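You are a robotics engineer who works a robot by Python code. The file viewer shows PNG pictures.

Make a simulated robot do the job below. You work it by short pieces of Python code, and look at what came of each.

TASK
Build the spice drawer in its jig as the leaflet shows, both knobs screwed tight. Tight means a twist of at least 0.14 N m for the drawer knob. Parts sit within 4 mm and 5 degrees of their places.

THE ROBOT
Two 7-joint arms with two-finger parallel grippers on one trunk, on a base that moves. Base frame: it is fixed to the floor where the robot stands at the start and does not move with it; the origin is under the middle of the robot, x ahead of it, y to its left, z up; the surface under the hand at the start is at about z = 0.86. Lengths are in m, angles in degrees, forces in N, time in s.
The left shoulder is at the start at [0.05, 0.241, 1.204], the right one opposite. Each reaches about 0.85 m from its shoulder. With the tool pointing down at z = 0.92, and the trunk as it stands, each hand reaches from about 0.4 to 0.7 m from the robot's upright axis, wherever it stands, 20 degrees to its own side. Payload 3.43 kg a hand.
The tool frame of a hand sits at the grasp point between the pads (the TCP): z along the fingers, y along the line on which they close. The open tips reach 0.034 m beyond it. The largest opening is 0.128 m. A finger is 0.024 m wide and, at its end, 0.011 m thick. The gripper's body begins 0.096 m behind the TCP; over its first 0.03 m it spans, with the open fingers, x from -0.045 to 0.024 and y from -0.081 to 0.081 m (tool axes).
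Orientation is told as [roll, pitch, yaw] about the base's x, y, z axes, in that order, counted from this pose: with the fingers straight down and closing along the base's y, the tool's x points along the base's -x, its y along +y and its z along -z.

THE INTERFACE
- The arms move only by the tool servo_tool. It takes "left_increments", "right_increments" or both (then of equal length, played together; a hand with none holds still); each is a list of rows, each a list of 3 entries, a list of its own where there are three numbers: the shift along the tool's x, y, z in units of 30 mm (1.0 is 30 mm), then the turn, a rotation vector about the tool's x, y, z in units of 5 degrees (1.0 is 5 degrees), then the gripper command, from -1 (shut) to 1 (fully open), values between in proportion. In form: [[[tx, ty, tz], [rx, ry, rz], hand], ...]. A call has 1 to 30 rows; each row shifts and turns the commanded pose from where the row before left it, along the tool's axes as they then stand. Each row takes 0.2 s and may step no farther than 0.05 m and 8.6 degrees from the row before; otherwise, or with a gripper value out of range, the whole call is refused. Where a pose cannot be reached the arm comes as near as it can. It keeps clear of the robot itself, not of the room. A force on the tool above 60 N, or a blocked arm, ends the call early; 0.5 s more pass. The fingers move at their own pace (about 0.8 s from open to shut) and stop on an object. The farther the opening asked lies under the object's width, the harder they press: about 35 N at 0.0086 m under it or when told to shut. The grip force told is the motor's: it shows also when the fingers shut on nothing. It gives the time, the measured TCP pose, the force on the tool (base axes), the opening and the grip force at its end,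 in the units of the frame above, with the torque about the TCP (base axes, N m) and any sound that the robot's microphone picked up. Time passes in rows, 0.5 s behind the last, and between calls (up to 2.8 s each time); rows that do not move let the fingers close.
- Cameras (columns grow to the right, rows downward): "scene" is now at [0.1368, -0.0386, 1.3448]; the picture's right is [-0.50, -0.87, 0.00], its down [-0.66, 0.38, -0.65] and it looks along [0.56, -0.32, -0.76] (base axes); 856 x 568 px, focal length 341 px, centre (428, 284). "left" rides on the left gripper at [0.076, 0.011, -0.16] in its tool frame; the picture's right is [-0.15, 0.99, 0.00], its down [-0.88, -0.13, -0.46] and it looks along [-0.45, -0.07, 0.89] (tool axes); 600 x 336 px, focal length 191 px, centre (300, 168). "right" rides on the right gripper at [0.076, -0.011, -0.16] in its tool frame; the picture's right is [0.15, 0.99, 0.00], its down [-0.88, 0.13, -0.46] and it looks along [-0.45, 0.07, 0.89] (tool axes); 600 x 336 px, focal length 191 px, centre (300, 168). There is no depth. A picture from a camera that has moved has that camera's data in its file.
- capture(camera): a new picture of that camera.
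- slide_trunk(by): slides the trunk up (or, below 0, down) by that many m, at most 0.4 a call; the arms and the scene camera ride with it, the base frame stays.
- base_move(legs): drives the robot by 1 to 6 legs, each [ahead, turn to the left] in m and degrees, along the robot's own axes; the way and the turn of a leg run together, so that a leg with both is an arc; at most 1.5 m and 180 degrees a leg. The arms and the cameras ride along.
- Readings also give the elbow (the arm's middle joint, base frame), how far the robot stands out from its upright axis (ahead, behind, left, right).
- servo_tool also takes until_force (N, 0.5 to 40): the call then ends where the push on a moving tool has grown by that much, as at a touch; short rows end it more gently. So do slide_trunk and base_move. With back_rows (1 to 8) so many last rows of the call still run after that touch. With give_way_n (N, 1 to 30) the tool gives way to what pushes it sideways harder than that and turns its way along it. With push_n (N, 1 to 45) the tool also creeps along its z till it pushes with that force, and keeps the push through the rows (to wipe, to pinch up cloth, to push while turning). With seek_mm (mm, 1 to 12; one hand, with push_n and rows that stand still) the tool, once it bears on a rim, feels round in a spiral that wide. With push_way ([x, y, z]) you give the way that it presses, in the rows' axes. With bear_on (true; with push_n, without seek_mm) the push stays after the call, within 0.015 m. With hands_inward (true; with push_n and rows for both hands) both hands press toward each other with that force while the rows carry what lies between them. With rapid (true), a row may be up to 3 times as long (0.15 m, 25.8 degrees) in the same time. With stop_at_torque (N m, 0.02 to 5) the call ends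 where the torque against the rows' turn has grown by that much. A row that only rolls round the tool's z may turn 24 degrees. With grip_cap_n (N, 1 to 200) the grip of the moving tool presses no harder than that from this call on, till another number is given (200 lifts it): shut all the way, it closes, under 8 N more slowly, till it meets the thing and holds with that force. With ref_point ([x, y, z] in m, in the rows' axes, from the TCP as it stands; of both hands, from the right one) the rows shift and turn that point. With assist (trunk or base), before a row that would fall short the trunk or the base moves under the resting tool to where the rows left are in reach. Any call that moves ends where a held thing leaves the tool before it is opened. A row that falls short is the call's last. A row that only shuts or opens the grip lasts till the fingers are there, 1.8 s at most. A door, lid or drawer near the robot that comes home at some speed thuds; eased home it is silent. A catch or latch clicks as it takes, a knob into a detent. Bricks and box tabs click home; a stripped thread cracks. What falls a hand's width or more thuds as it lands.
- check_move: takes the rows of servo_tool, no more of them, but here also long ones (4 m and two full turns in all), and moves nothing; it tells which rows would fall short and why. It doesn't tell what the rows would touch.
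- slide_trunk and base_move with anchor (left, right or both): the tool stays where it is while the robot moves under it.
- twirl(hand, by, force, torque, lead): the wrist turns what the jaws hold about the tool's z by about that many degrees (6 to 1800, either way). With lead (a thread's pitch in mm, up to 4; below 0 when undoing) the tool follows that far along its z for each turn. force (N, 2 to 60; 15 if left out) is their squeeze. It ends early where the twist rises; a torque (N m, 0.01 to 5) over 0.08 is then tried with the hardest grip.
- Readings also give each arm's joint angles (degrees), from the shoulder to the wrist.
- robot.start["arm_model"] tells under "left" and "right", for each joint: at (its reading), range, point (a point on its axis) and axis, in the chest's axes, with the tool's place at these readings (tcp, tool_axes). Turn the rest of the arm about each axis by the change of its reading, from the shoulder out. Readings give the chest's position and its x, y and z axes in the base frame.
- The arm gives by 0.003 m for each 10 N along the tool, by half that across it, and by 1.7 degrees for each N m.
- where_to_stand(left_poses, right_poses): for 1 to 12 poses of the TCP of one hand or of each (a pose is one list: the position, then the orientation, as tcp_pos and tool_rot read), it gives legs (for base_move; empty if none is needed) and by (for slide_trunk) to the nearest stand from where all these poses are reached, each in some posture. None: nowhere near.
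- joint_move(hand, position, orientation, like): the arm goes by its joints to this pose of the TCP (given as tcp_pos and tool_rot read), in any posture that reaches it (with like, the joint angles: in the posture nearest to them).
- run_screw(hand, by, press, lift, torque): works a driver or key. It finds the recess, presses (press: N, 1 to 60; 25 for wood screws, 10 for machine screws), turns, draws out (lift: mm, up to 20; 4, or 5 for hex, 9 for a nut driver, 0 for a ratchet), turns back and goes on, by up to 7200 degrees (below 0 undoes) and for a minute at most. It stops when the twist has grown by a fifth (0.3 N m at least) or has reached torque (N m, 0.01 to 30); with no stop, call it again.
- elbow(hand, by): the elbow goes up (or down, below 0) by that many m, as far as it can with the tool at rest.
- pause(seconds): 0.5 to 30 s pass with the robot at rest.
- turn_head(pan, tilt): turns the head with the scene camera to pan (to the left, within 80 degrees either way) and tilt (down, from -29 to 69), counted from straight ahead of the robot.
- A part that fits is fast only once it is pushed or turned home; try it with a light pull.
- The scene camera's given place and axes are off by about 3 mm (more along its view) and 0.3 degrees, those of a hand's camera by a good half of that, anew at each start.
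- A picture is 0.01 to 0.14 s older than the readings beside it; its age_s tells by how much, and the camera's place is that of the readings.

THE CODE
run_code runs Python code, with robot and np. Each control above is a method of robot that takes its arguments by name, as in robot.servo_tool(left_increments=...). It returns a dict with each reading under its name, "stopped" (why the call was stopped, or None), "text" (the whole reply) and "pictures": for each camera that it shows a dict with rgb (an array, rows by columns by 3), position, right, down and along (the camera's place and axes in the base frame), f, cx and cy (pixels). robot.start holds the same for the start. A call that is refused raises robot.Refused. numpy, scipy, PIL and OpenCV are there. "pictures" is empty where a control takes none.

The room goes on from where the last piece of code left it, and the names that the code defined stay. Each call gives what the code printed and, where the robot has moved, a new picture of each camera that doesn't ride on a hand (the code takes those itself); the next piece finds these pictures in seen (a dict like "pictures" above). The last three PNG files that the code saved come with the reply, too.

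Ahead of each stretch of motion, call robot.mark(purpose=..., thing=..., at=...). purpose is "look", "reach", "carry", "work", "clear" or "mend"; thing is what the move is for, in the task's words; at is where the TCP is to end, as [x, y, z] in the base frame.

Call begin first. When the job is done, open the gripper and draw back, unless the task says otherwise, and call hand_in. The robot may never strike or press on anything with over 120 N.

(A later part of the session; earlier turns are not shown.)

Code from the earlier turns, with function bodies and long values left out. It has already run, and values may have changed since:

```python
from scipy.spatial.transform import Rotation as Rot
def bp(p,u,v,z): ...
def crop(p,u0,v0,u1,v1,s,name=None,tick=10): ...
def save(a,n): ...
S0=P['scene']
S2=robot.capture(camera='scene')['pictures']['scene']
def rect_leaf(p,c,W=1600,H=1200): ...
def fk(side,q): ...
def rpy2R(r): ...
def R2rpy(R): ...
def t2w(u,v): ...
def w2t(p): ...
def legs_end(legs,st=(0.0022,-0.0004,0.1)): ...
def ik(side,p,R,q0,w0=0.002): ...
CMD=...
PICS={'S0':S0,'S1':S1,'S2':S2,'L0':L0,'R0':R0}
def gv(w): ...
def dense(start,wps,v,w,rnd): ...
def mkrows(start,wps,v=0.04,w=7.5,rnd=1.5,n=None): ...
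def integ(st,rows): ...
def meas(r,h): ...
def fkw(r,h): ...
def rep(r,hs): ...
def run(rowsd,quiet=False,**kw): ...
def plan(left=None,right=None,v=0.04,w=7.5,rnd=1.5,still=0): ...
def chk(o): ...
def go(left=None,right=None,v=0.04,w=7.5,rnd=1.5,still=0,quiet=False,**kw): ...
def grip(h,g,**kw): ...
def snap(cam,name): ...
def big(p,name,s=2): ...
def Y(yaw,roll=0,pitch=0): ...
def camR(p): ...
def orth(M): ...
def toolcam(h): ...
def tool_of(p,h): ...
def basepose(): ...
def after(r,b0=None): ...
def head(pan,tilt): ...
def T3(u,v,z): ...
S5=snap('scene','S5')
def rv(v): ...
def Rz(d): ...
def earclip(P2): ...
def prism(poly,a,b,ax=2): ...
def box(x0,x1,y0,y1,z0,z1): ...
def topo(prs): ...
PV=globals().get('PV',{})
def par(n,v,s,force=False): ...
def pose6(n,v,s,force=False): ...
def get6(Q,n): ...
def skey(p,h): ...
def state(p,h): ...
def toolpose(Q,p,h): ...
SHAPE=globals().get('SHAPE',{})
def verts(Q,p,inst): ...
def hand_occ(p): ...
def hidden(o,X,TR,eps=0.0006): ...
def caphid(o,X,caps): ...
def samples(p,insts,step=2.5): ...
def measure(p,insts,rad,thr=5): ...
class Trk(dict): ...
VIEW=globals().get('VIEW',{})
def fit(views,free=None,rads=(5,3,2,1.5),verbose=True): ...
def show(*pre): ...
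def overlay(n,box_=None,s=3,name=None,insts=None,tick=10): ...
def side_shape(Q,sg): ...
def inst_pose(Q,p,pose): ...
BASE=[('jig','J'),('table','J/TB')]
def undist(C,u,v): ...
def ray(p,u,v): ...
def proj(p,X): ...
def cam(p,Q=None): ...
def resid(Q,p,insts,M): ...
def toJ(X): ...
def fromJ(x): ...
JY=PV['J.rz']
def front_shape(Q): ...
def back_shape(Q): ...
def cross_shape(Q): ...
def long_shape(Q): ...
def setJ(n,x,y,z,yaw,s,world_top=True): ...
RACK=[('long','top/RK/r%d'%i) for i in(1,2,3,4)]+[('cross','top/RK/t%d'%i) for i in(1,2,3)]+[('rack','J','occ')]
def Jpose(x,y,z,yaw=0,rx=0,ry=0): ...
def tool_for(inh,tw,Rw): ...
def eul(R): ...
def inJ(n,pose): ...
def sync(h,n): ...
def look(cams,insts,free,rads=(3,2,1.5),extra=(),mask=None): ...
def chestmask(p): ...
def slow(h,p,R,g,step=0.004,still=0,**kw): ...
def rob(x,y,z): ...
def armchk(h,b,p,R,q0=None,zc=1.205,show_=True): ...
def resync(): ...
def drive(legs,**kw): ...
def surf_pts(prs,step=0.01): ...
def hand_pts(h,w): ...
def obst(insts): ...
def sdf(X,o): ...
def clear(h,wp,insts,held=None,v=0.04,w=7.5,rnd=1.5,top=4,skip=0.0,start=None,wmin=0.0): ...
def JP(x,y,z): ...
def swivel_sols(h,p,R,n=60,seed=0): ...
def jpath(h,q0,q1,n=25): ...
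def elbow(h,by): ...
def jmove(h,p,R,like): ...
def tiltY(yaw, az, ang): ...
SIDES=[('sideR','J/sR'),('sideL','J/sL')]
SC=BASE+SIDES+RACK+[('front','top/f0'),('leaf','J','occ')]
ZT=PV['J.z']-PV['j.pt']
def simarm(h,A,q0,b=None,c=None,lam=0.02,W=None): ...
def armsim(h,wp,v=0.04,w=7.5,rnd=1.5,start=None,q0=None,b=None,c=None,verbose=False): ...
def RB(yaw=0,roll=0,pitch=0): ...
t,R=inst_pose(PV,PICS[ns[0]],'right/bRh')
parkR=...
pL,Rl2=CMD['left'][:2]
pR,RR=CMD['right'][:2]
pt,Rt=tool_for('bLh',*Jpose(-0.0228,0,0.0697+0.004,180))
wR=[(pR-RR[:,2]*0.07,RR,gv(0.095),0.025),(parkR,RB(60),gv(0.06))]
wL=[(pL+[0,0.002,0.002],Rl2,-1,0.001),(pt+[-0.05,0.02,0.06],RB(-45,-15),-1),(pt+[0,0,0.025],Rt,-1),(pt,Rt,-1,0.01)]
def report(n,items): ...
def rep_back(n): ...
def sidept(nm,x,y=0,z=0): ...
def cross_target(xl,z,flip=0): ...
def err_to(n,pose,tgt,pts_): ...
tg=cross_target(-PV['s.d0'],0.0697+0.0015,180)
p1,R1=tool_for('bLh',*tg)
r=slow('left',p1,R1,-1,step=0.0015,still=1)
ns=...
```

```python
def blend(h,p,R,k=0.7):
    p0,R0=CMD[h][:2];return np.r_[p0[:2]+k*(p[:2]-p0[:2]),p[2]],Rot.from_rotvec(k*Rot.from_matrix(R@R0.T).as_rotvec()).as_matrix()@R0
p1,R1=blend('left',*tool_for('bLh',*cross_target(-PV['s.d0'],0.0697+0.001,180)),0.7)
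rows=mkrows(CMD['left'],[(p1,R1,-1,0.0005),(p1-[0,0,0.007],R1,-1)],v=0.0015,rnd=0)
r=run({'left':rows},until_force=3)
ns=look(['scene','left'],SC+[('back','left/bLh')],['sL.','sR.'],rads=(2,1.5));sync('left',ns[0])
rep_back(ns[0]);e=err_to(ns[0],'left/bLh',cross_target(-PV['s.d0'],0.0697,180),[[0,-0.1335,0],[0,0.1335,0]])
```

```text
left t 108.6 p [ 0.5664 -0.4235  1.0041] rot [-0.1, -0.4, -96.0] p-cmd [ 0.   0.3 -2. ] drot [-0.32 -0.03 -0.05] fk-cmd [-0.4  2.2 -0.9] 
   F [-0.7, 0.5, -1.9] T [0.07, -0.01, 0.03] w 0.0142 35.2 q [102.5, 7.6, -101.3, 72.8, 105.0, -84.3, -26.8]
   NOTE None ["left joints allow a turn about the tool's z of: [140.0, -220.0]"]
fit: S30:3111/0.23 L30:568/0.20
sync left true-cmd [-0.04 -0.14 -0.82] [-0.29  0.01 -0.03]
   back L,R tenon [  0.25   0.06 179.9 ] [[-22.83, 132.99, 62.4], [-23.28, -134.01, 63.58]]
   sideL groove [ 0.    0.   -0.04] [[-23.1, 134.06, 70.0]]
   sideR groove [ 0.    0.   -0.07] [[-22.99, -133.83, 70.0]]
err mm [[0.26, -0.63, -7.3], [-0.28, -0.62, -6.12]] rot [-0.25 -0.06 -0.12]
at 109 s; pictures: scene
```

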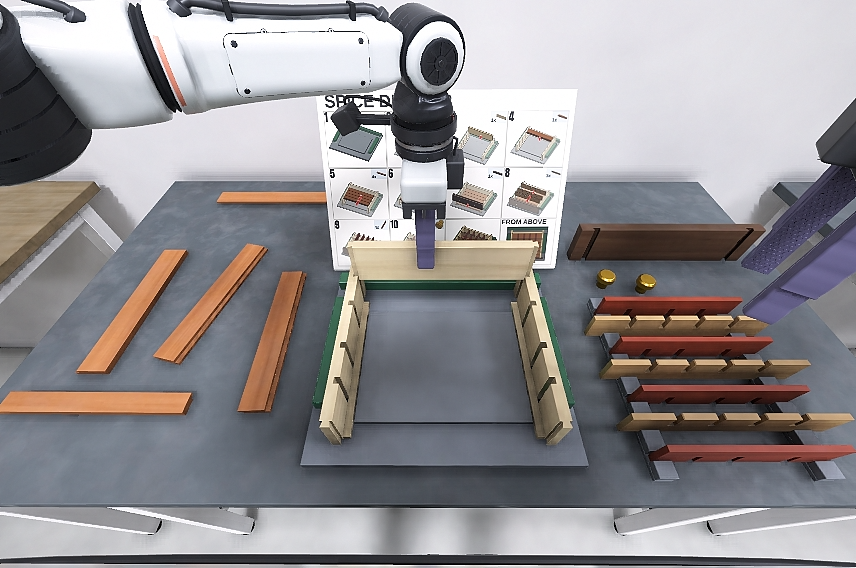

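```python
robot.mark(purpose='work',thing='back panel',at=(CMD['left'][0]-[0,0,0.063]).tolist())
p1,R1=blend('left',*tool_for('bLh',*cross_target(-PV['s.d0'],-0.003,180)),0.7)
r=slow('left',p1,R1,-1,step=0.005,until_force=8)
ns=look(['scene','left'],SC+[('back','left/bLh')],['sL.','sR.'],rads=(2,1.5));sync('left',ns[0])
rep_back(ns[0]);show('sL.','sR.')
overlay(ns[1],(200,0,360,160),7,'a.png');crop(PICS[ns[0]],325,215,555,345,6,'b.png')
```

```text
left t 111.8 p [ 0.5669 -0.4251  0.9427] rot [0.1, -0.3, -95.8] p-cmd [ 0.5 -1.4  3.3] drot [-0.13 -0.27  0.1 ] fk-cmd [0.1 3.3 3.8] 
   F [-0.9, 0.1, 3.5] T [0.15, 0.01, 0.04] w 0.0142 34.8 q [97.4, 6.9, -105.3, 72.9, 101.6, -78.4, -26.1]
   NOTE None ["left joints allow a turn about the tool's z of: [140.0, -200.0]"]
fit: S31:2798/0.21 L31:717/0.29
sync left true-cmd [ 0.01 -0.46  2.91] [-0.04 -0.18  0.05]
   back L,R tenon [   0.1     0.2  -179.97] [[-22.84, 132.94, -0.28], [-22.69, -134.06, 0.19]]
   sideL groove [ 0.    0.   -0.07] [[-23.11, 133.82, 70.0]]
   sideR groove [ 0.    0.   -0.08] [[-22.93, -133.97, 70.0]]
sL. x=-0.7(0.1) y=137.8(0.1) z=0.0(0.0) rx=0.00(0.00) ry=0.00(0.00) rz=-0.07(0.03)
sR. x=-0.5(0.1) y=-138.0(0.2) z=0.0(0.0) rx=0.00(0.00) ry=0.00(0.00) rz=-0.08(0.06)
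at 112 s; pictures: scene, a.png, b.png
```

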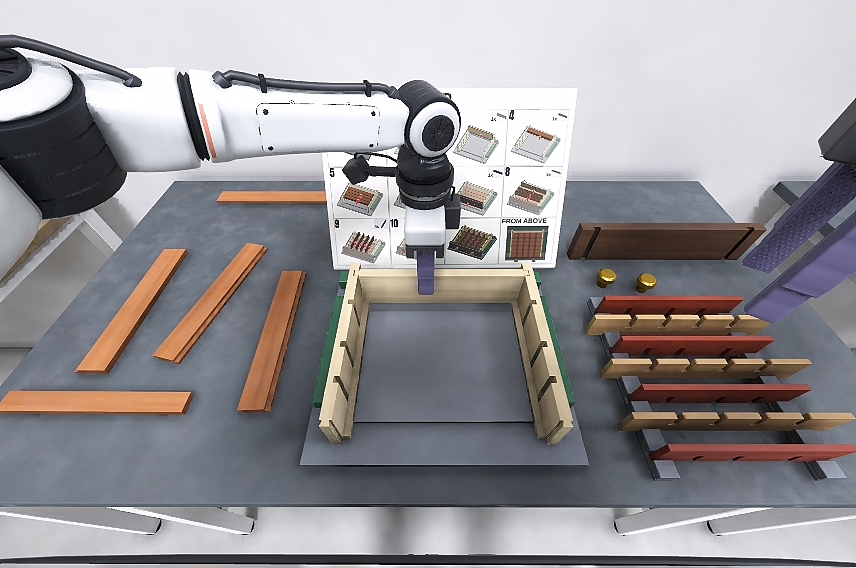

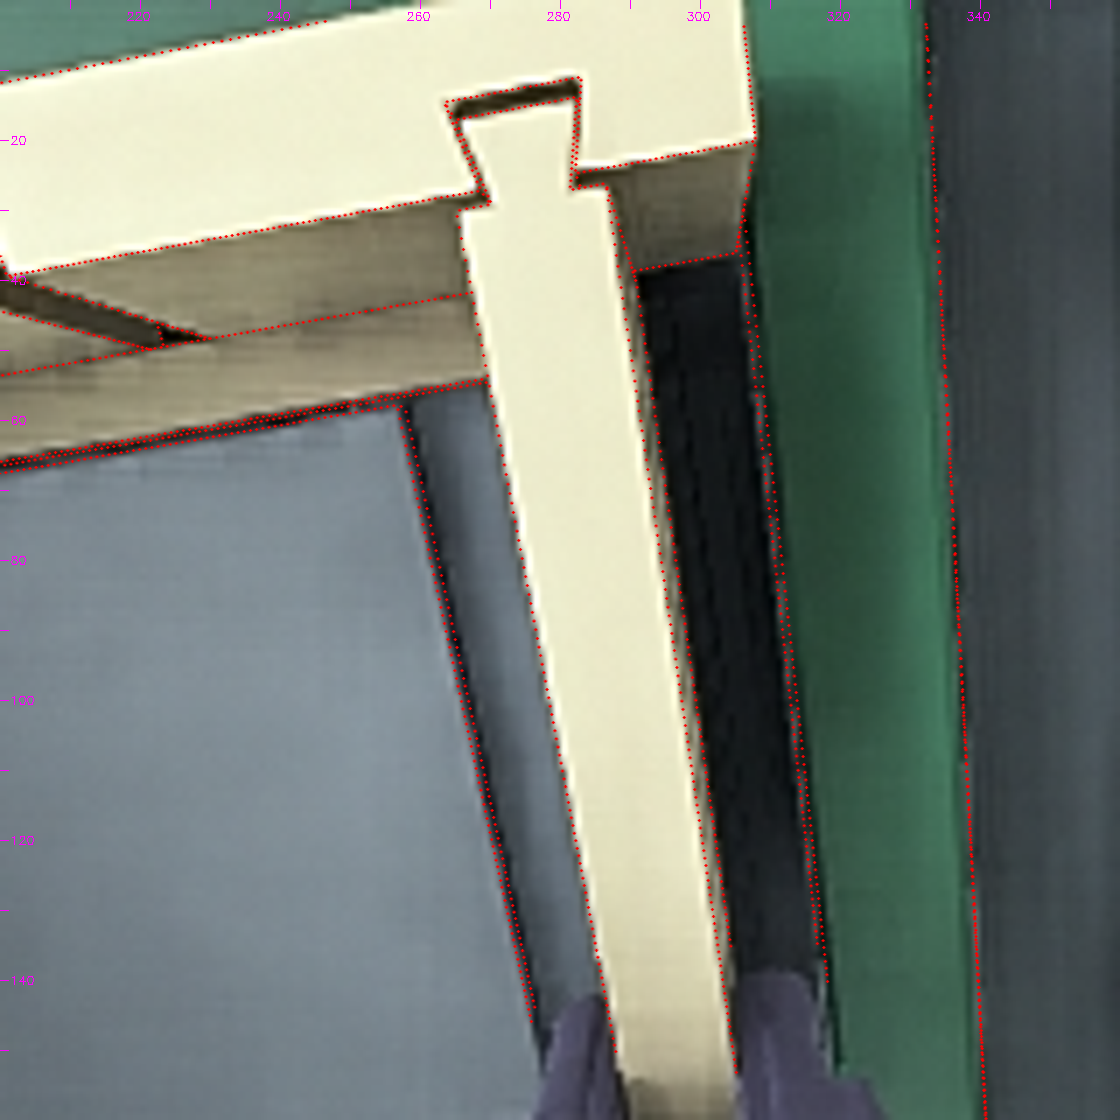

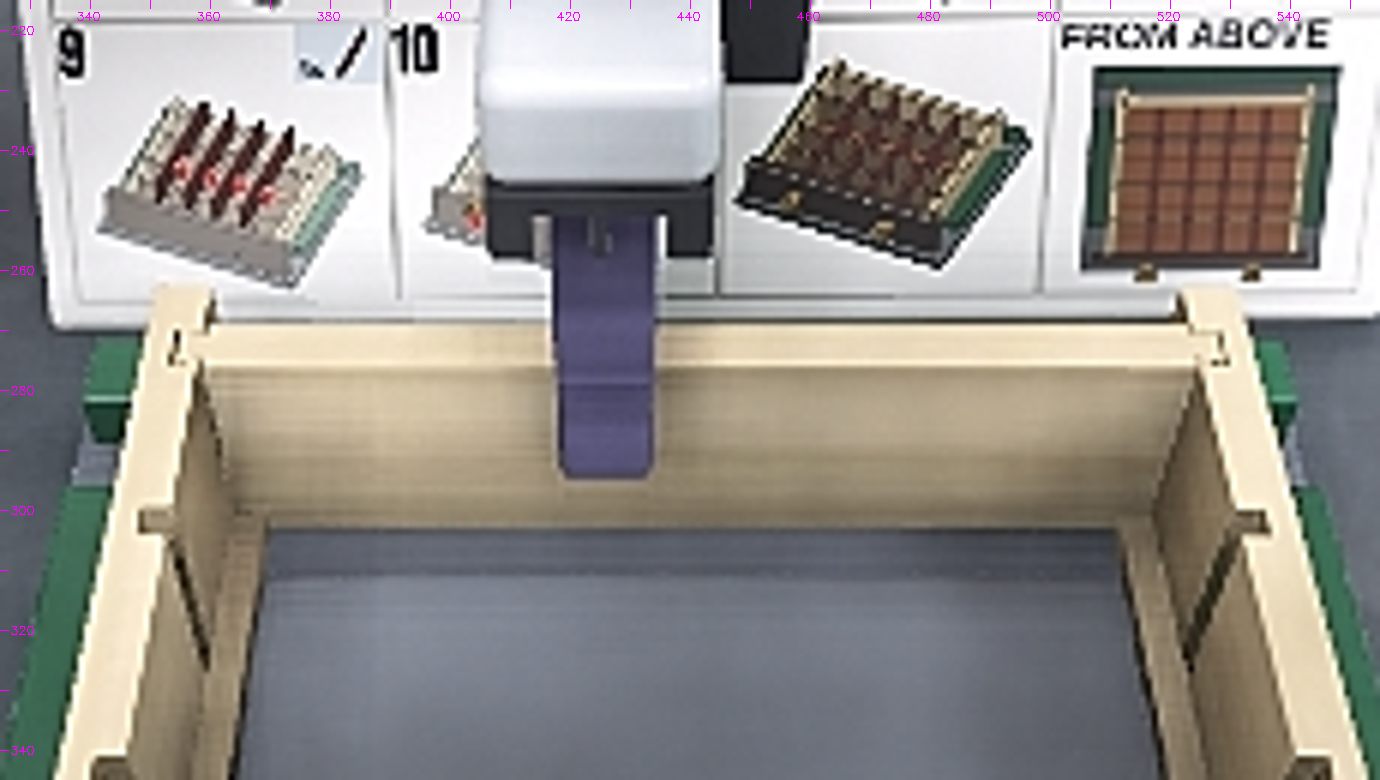

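```python
crop(PICS['S25'],0,235,320,425,5,'a.png')
a=crop(PICS['S25'],205,180,335,215,10);b=crop(S2,400,195,530,230,10);c=crop(PICS['S21'],395,115,525,165,10);d=crop(S0,225,170,355,215,10);save(np.vstack([a,b,c,d]),'b.png')
crop(PICS['S21'],220,140,450,300,6,'c.png')
```

```text
at 112 s; pictures: a.png, b.png, c.png
```

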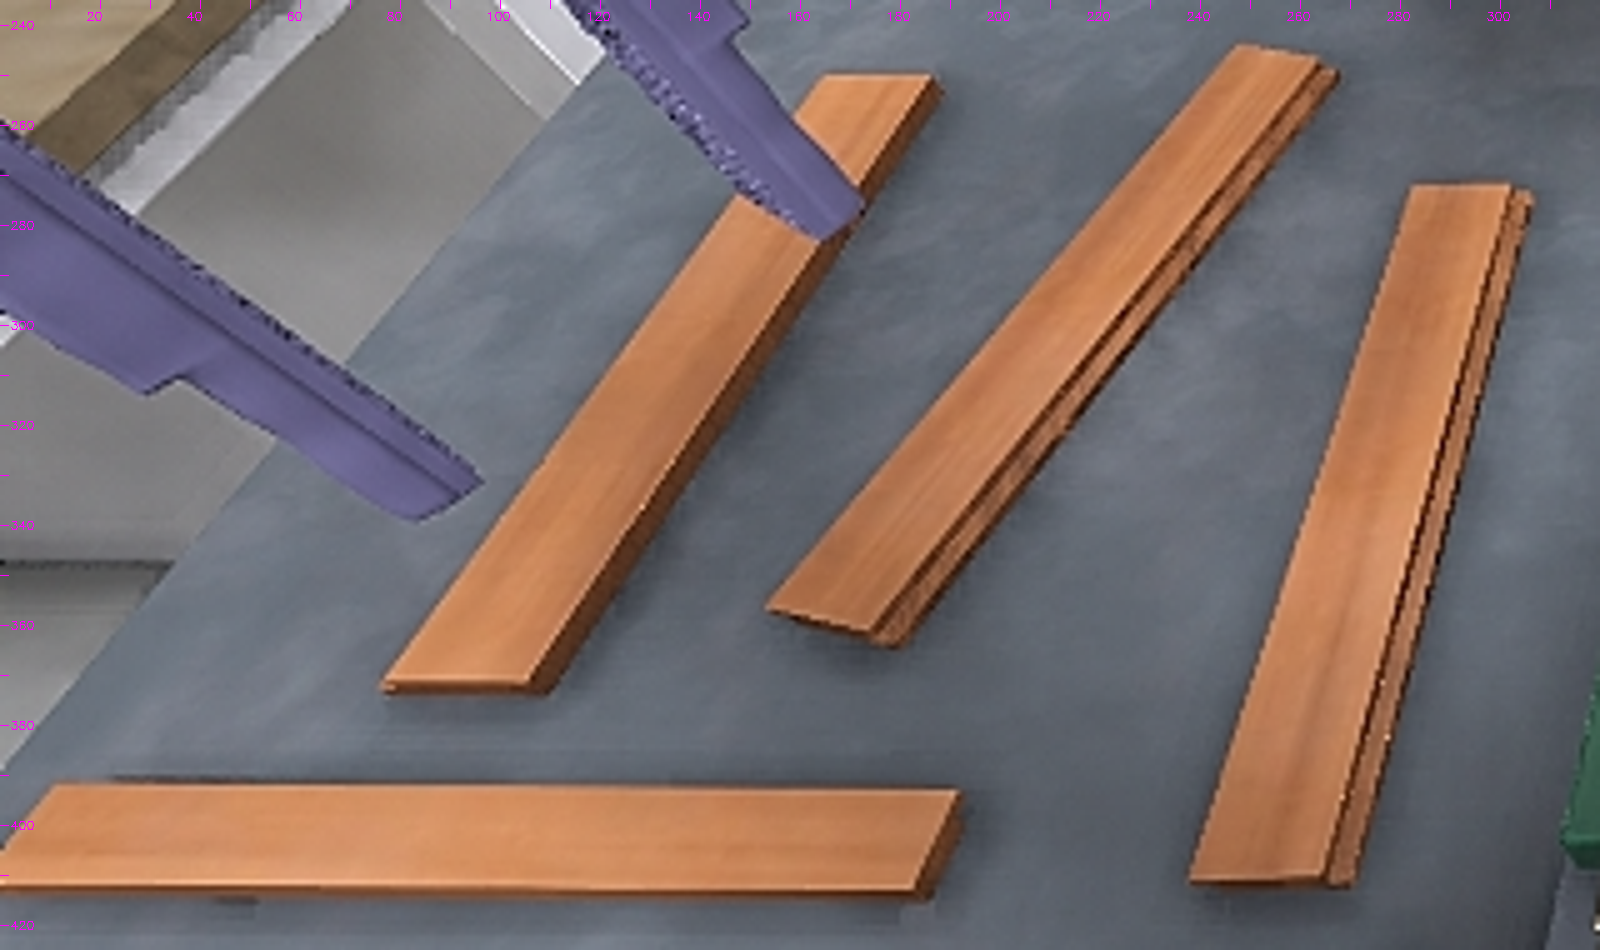

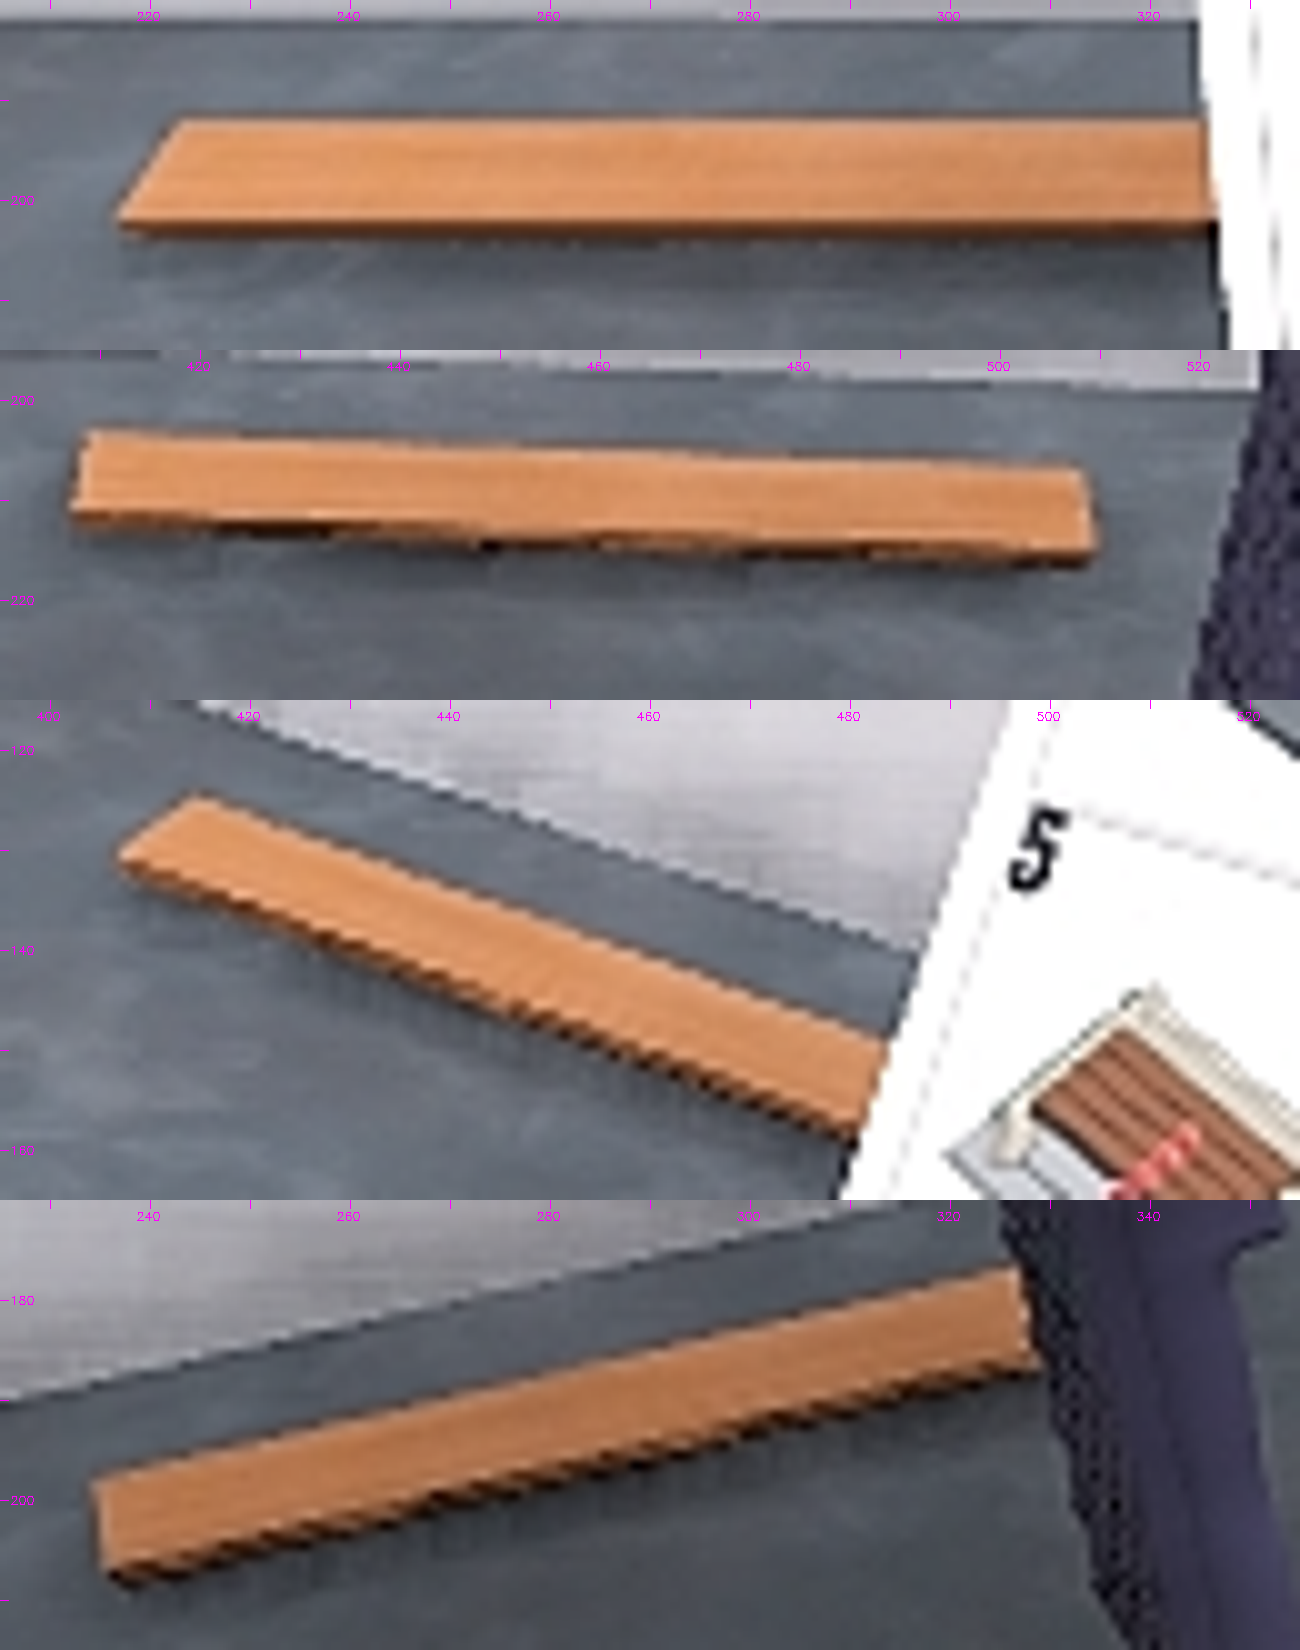

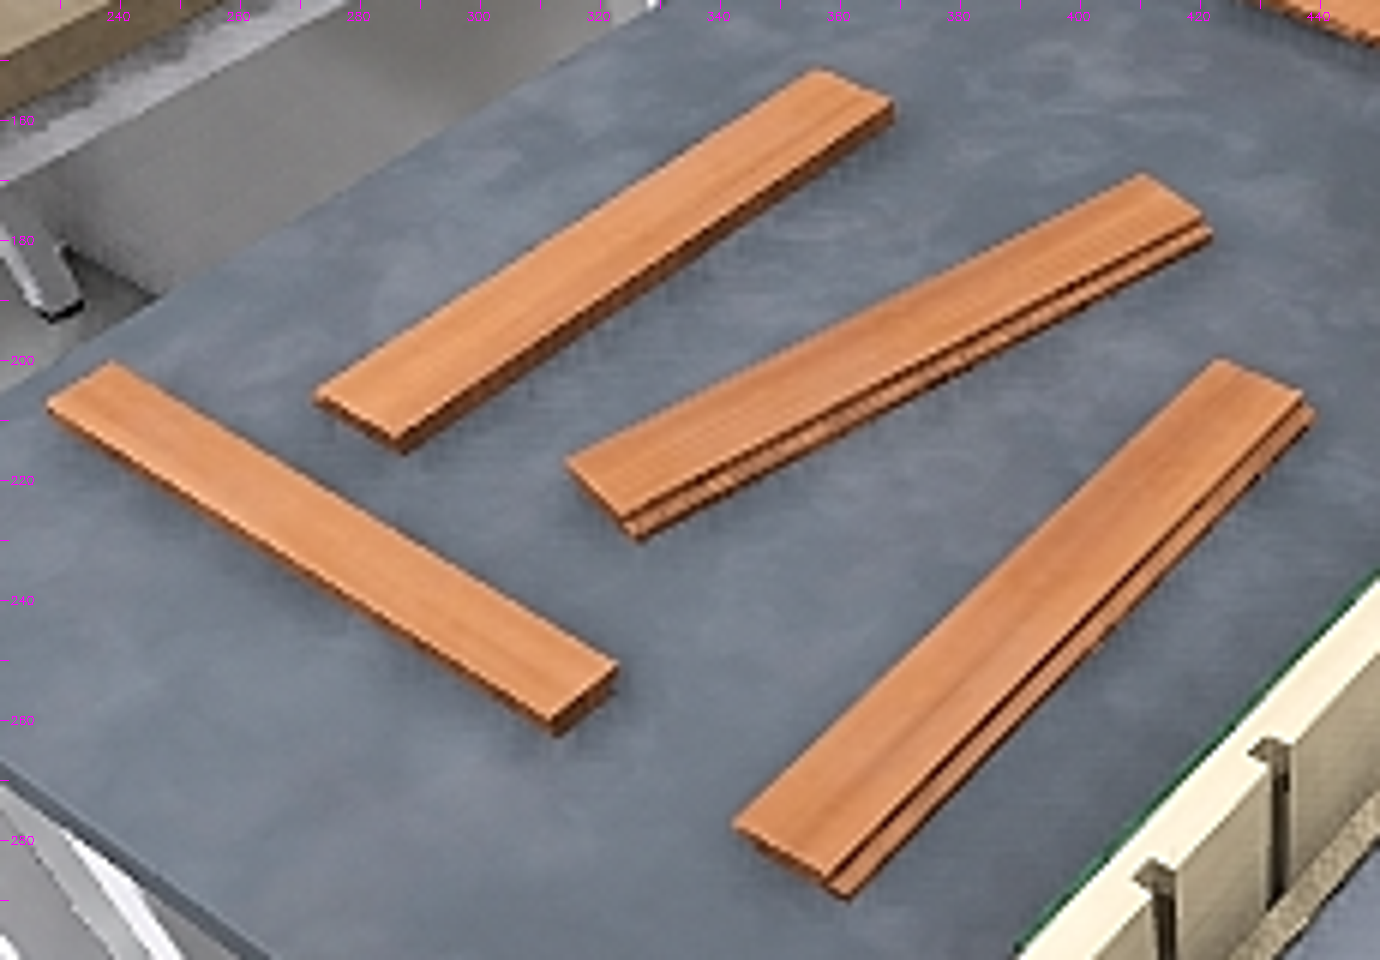

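```python
for k,v in dict(L=.258,t=.010,h=.005,w=.037,lw=.006,rw=.006,w1=.041,w6=.033).items(): par('p.'+k,v,.003 if k not in('rw',) else .0005,True)
def brd(Q,kind):
    t=Q['p.t'];h=Q['p.h'];w=Q['p.'+{1:'w1',2:'w',6:'w6'}[kind]]
    poly=[(0,t),(-w,t)]+([(-w,h),(-w-Q['p.lw'],h),(-w-Q['p.lw'],0)] if kind!=6 else [(-w,0)])+([(-Q['p.rw'],0),(-Q['p.rw'],h),(0,h)] if kind!=1 else [(0,0)])
    return [prism(poly,-Q['p.L']/2,Q['p.L']/2,1)]
SHAPE['brd1']=lambda Q:brd(Q,1);SHAPE['brd']=lambda Q:brd(Q,2);SHAPE['brd6']=lambda Q:brd(Q,6)
C=cam('S21');C2=cam('S2')
def initb(n,a,b):
    # a,b: ends of the top back edge such that local +y runs from a to b
    c=(a+b)/2;d=b-a;pose6(n,[c[0],c[1],0,0,0,np.degrees(np.arctan2(d[1],d[0]))-90],[.005,.005,0,0,0,2],True);print(n,np.linalg.norm(d),toJ(c),PV[n+'.rz']-JY)
z=ZT+0.010
initb('pB',bp(C,286,212.5,z),bp(C,368.8,157,z))
initb('pC',bp(C,410.5,168.7,z),bp(C,314,217.2,z))
initb('pD',bp(C,423.3,199.7,z),bp(C,342,277,z))
initb('pA',bp(C,322.7,250.5,z),bp(C,238.7,200.2,z))
initb('pE',bp(C2,407,211,z),bp(C2,509.8,215,z))
BRD={'pB':'brd1','pC':'brd','pD':'brd','pE':'brd','pA':'brd6'}
BI=[(s,'top/'+n) for n,s in BRD.items()]
vs=['S0','S2','L0','L1','L4','L5','S14','S21','S25','L25','L26']
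for n in vs: VIEW[n]=[i for i in VIEW[n] if not i[0].startswith('brd')]+BI
keep={n:VIEW[n] for n in vs}
for n in vs: VIEW[n]=[(i[0],i[1],'occ') if not i[0].startswith('brd') else i for i in keep[n]]
fit(vs,free=['p.','pA','pB','pC','pD','pE'],rads=(3,2,1.5));show('p.','pA','pB','pC','pD','pE')
for n in BRD: print(n,inJ('S25','top/'+n))
overlay('S25',(0,235,320,425),5,'a.png');overlay('L1',(320,0,600,190),5,'b.png');overlay('S21',(220,110,500,300),5,'c.png')
for n in vs: VIEW[n]=keep[n]
```

```text
pB 0.25778393509924613 [-0.0244  0.5007 -0.0024] -90.55067277019413
pC 0.26024033242912875 [-0.003   0.4141 -0.0024] 77.11729551561152
pD 0.2594527789683007 [-0.0831  0.2878 -0.0024] 91.92129011566985
pA 0.2586122703240469 [-0.1858  0.4884 -0.0024] -0.29407067800673836
pE 0.259822407570271 [ 0.2617  0.3732 -0.0024] -180.064778370333
fit: S0:508/0.14 S2:421/0.19 L0:52/0.17 L1:319/0.27 L4:349/0.25 L5:442/0.29 S14:359/0.20 S21:315/0.14 S25:552/0.20 L25:129/0.12 L26:40/0.41
p. L=258.7(0.1) t=10.2(0.1) h=5.3(0.1) w=36.2(0.1) lw=6.1(0.1) rw=6.0(0.5) w1=42.3(0.2) w6=28.5(0.1)
pA .x=450.7(0.1) .y=54.1(0.1) .z=0.0(0.0) .rx=0.00(0.00) .ry=0.00(0.00) .rz=-6.13(0.04)
pB .x=612.6(0.1) .y=50.7(0.1) .z=0.0(0.0) .rx=0.00(0.00) .ry=0.00(0.00) .rz=-96.26(0.07)
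pC .x=625.3(0.1) .y=-37.7(0.1) .z=0.0(0.0) .rx=0.00(0.00) .ry=0.00(0.00) .rz=70.95(0.04)
pD .x=532.6(0.1) .y=-154.8(0.1) .z=0.0(0.0) .rx=0.00(0.00) .ry=0.00(0.00) .rz=86.30(0.05)
pE .x=885.8(0.3) .y=-105.0(0.3) .z=0.0(0.0) .rx=0.00(0.00) .ry=0.00(0.00) .rz=-185.66(0.23)
pB (array([-24.89, 500.51, -12.4 ]), array([  0.  ,   0.  , -90.45]))
pC (array([ -3.31, 413.79, -12.4 ]), array([ 0.  ,  0.  , 76.76]))
pD (array([-83.71, 287.89, -12.4 ]), array([ 0.  ,  0.  , 92.11]))
pE (array([262.63, 373.23, -12.4 ]), array([   0.  ,    0.  , -179.86]))
pA (array([-186.31,  487.44,  -12.4 ]), array([ 0.  ,  0.  , -0.32]))
at 112 s; pictures: a.png, b.png, c.png
```

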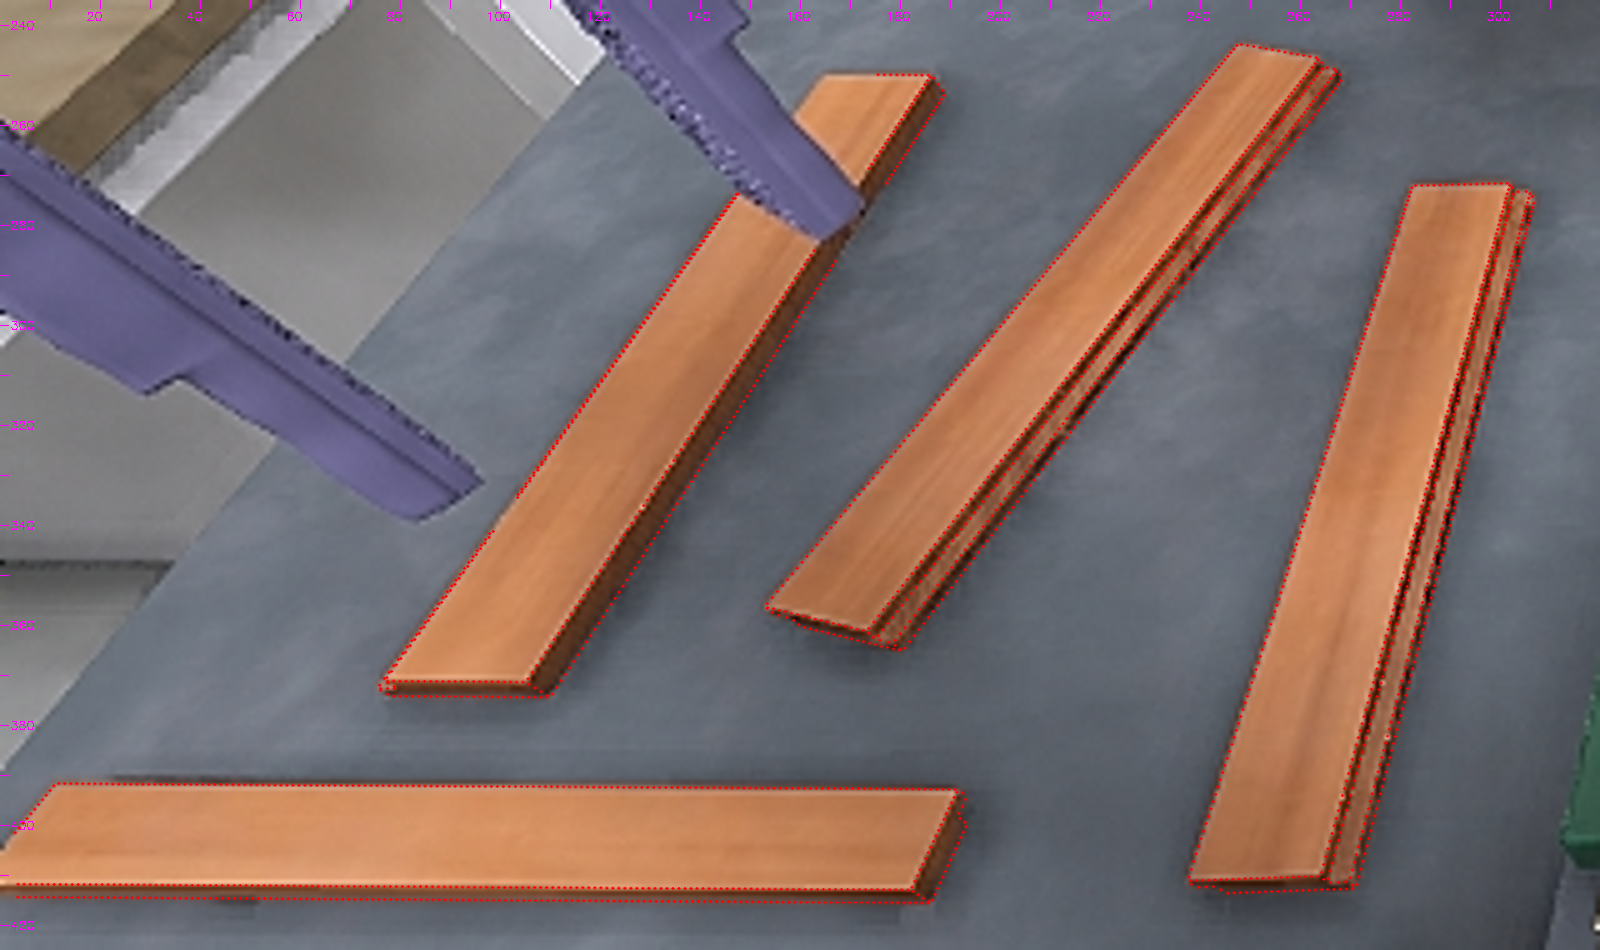

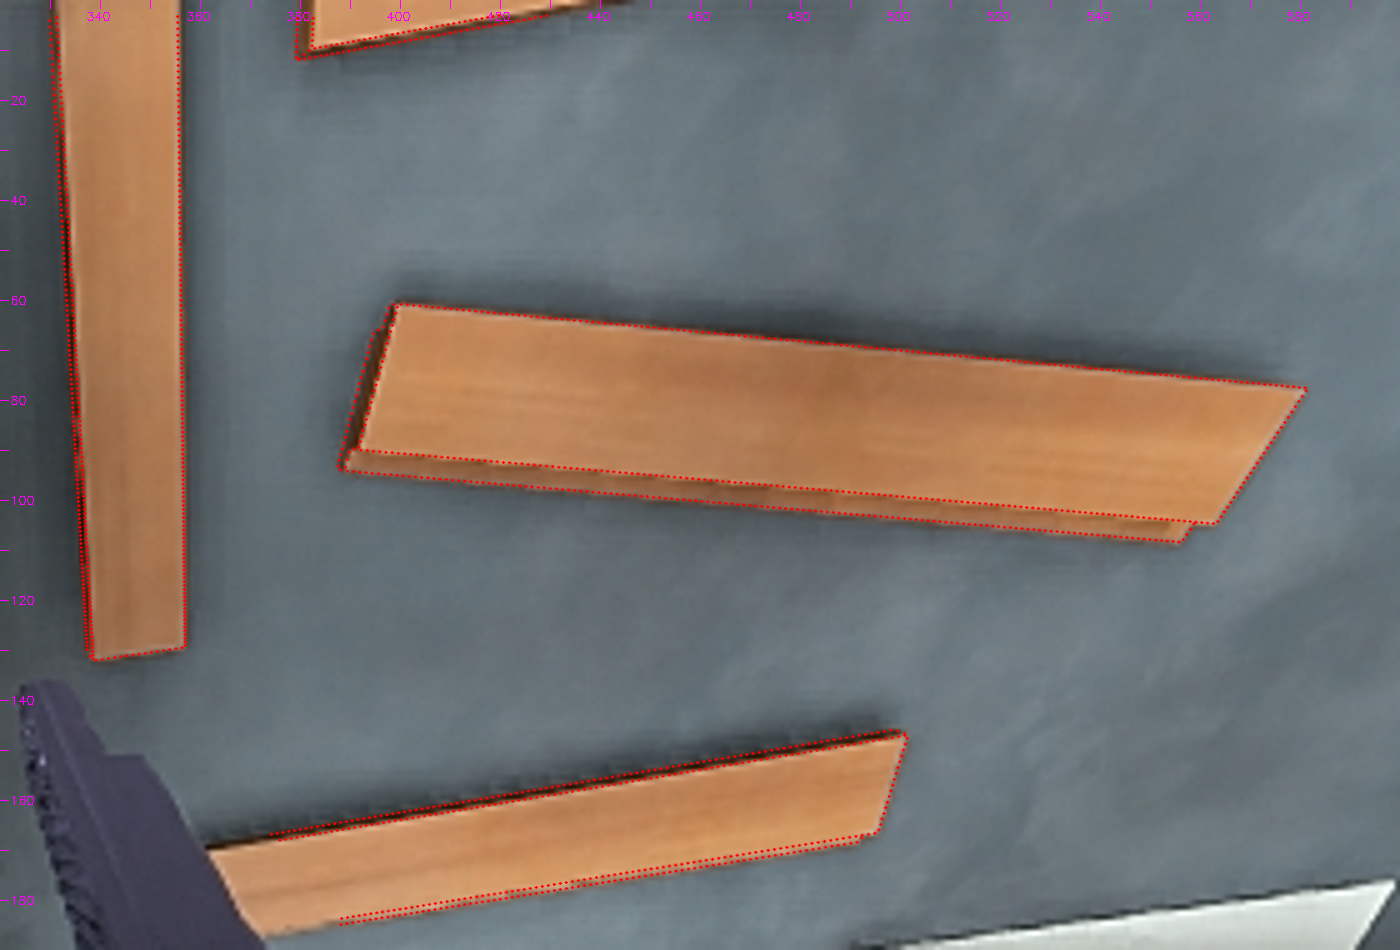

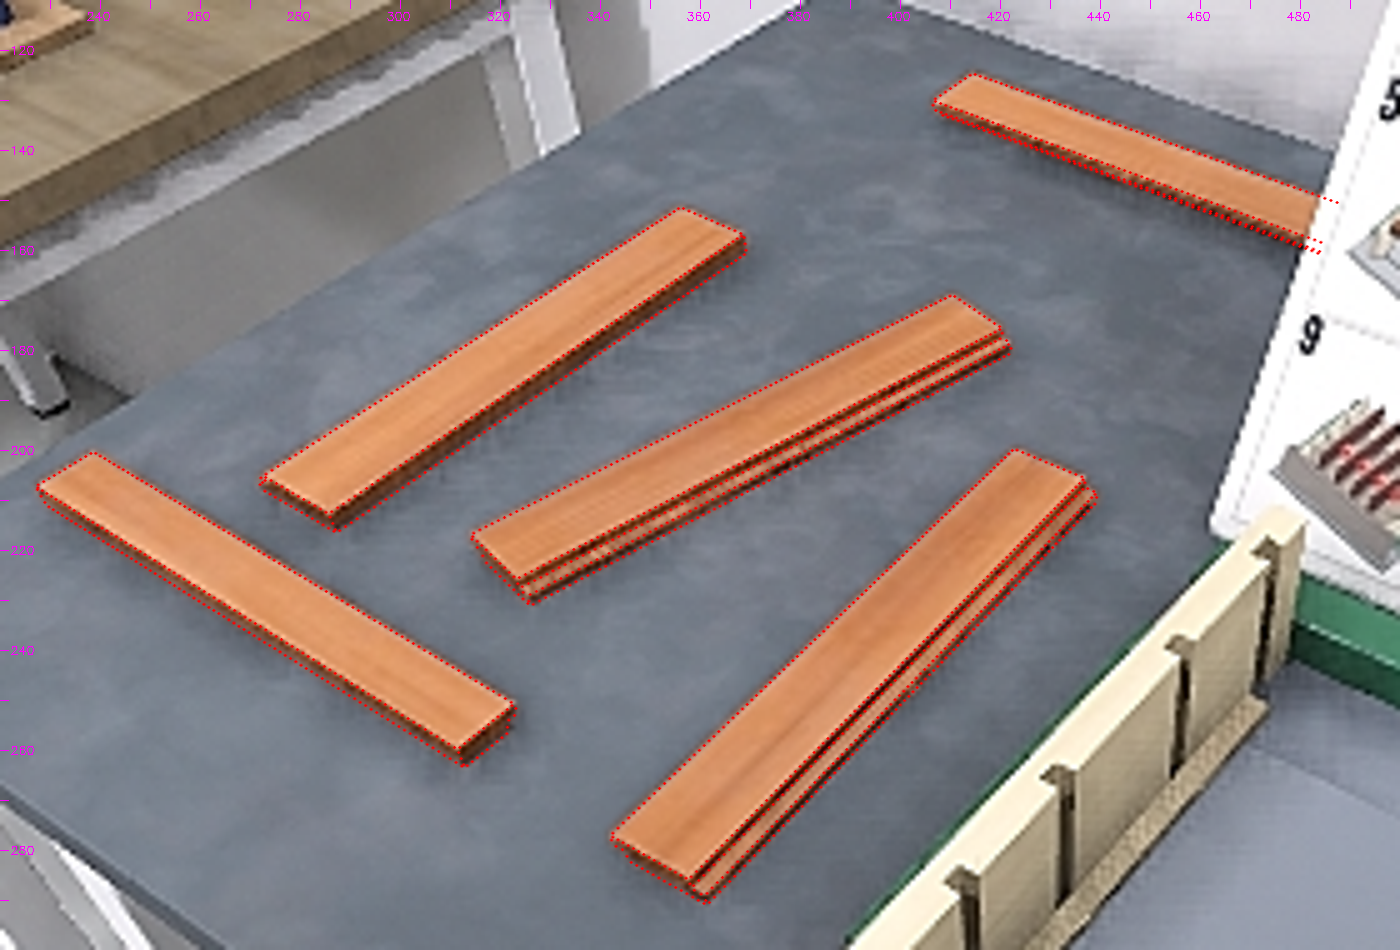

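```python
pose6('bk',[-0.0228,-0.0005,0,0,0,0.0],[.001,.001,0,0,0,.3],True)
DR=SIDES+[('back','J/bk')]
def scene(): return BASE+DR+RACK+OTHER+[(s,'top/'+n) for n,s in BRD.items()]
OTHER=[('front','top/f0'),('leaf','J','occ')]
WID={'brd1':'p.w1','brd':'p.w','brd6':'p.w6'}
def board_grasp(n,s=0.012,zt=0.0053):
    t,R=inst_pose(PV,S5,'top/'+n);w=PV[WID[BRD[n]]]
    return t+R@[-w/2,s,zt+0.034],Y(PV[n+'.rz']-90),w
def safe_go(h,wp,insts=None,held=None,v=0.04,w=7.5,wmin=0.0,skip=0.0,maxrate=14,**kw):
    clear(h,wp,insts or scene(),held,v=v,w=w,wmin=wmin,skip=skip);Q=armsim(h,wp,v=v,w=w)
    o=plan(**{h:wp},v=v,w=w);c=chk({h:o[h][:30]});rate=np.abs(np.diff(Q[:,:7],axis=0)).max()*4
    if not c.startswith('every') or Q[:,7].max()>1 or rate>maxrate: raise RuntimeError('path not taken: '+c+' rate %.0f'%rate)
    return go(**{h:wp},v=v,w=w,**kw)
p0,Rc=CMD['left'][0].copy(),CMD['left'][1].copy()
robot.mark(purpose='clear',thing='back panel',at=(p0+[0,0,0.07]).tolist())
r=grip('left',gv(0.034),quiet=True)
g,Rg,w=board_grasp('pB')
robot.mark(purpose='reach',thing='first floor board',at=g.tolist())
wp=[(p0+[0,0,0.065],Rc,gv(0.036),0.025),(JP(-0.05,0.2,1.02),Y(-125),gv(0.045)),(g+[0,0,0.07],Rg,gv(w+0.008)),(g+[0,0,0.018],Rg,gv(w+0.008),0.02)]
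r=safe_go('left',wp)
ns=look(['left','scene'],scene(),['pB','bk']);sync('left',ns[0]);show('pB','bk')
overlay(ns[0],(200,0,400,220),5,'a.png')
```

```text
clear hand [(10, 'back:bk0', 0.0), (12, 'jig:J2', 0.0), (13, 'brd1:pB0', 0.99), (23, 'table:TB0', 0.99)]
sim left rows 19 err 15.0 rate [26  7 39  7 20 10 15] margin [64 29 42 48 59 26  1] end [  88   62  -95   70   90  -82 -171]
Traceback (most recent call last):
  File "code59", line 21, in <module>
    r=safe_go('left',wp)
  File "code59", line 13, in safe_go
    if not c.startswith('every') or Q[:,7].max()>1 or rate>maxrate: raise RuntimeError('path not taken: '+c+' rate %.0f'%rate)
                                                                    ^^^^^^^^^^^^^^^^^^^^^^^^^^^^^^^^^^^^^^^^^^^^^^^^^^^^^^^^^^
RuntimeError: path not taken: left hand would fall short: row 17 (row 17: joint 7 at its end (1 is at the shoulder); short by 0.007 m and 1.0 degrees; another posture of the arm reaches the last pose; with assist the robot looks for a place from which the rows are in reach) rate 39
at 113 s; pictures: scene
```

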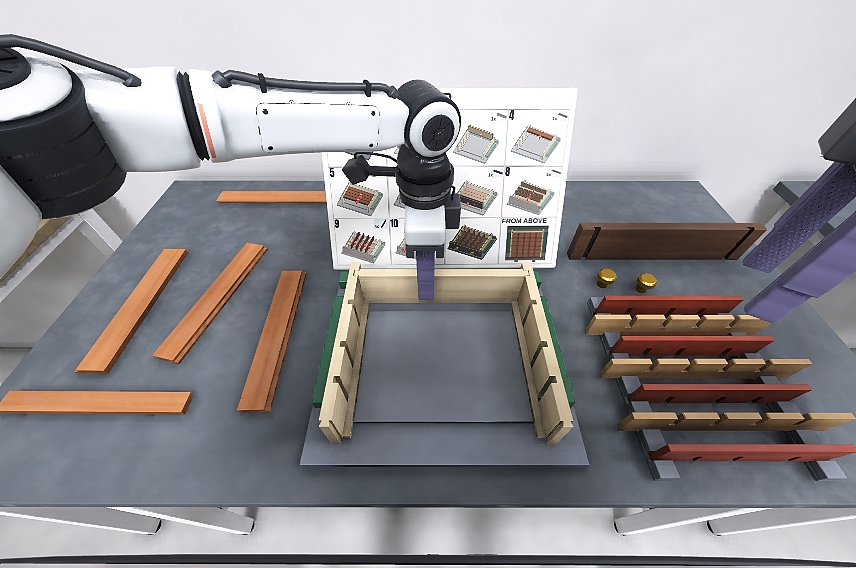

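```python
def board_grasp(n,flip=False,s=0.012,zt=0.0053):
    t,R=inst_pose(PV,S5,'top/'+n);w=PV[WID[BRD[n]]]
    return t+R@[-w/2,-s if flip else s,zt+0.034],Y(PV[n+'.rz']+(90 if flip else -90)),w
g,Rg,w=board_grasp('pB',True)
wp=[(p0+[0,0,0.065],Rc,gv(0.036),0.025),(JP(-0.05,0.2,1.02),Y(-65),gv(0.045)),(g+[0,0,0.07],Rg,gv(w+0.008)),(g+[0,0,0.018],Rg,gv(w+0.008),0.02)]
Q=armsim('left',wp)
Q2=armsim('left',[(g+[0,0,0.1],Rg,-1),(JP(-0.08,0.15,1.01),Y(70),-1),(JP(-0.078,-0.012,0.99),Y(JY+90),-1),(JP(-0.078,-0.012,0.92),Y(JY+90),-1),(JP(-0.115,0,0.92),Y(JY+90),-1)],start=[g,Rg,-1],q0=Q[-1,:7])
if Q2[:,7].max()<1:
    r=safe_go('left',wp)
    ns=look(['left','scene'],scene(),['pB','bk']);sync('left',ns[0]);show('pB','bk')
    overlay(ns[0],(200,0,400,220),5,'a.png')
```

```text
sim left rows 19 err 0.0 rate [2 7 2 7 2 3 6] margin [ 60  29  30  47  58  31 145] end [ 102   64 -117   73  100  -76    6]
sim left rows 21 err 0.0 rate [ 5  7  3  7  3  6 14] margin [56 25 30 41 53 28  1] end [ 105    4 -115   92  105  -66  171]
clear hand [(10, 'back:bk0', 0.0), (12, 'jig:J2', 0.0), (13, 'brd1:pB0', 0.99), (23, 'table:TB0', 0.99)]
sim left rows 19 err 0.0 rate [2 7 2 7 2 3 6] margin [ 60  29  30  47  58  31 145] end [ 102   64 -117   73  100  -76    6]
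left t 117.3 p [0.6014 0.0722 0.9158] rot [0.2, 0.1, -6.0] p-cmd [-1.6 -0.9 -4.4] drot [0.21 0.08 0.26] fk-cmd [-3.5  2.5 -2.8] 
   F [0.7, -0.7, 0.0] T [-0.01, 0.0, 0.0] w 0.0505 0.3 q [102.9, 64.9, -117.6, 74.1, 99.7, -76.3, 6.7]
   NOTE None ["left joints allow a turn about the tool's z of: [180.0, -160.0]"]
fit: L32:1020/0.24 S32:3583/0.21
sync left true-cmd [-1.15  0.76 -3.54] [0.29 0.06 0.35]
pB .x=612.4(0.1) .y=50.7(0.1) .z=0.0(0.0) .rx=0.00(0.00) .ry=0.00(0.00) .rz=-96.20(0.07)
bk .x=-23.3(0.2) .y=-0.0(0.2) .z=0.0(0.0) .rx=0.00(0.00) .ry=0.00(0.00) .rz=0.15(0.12)
at 117 s; pictures: scene, a.png
```

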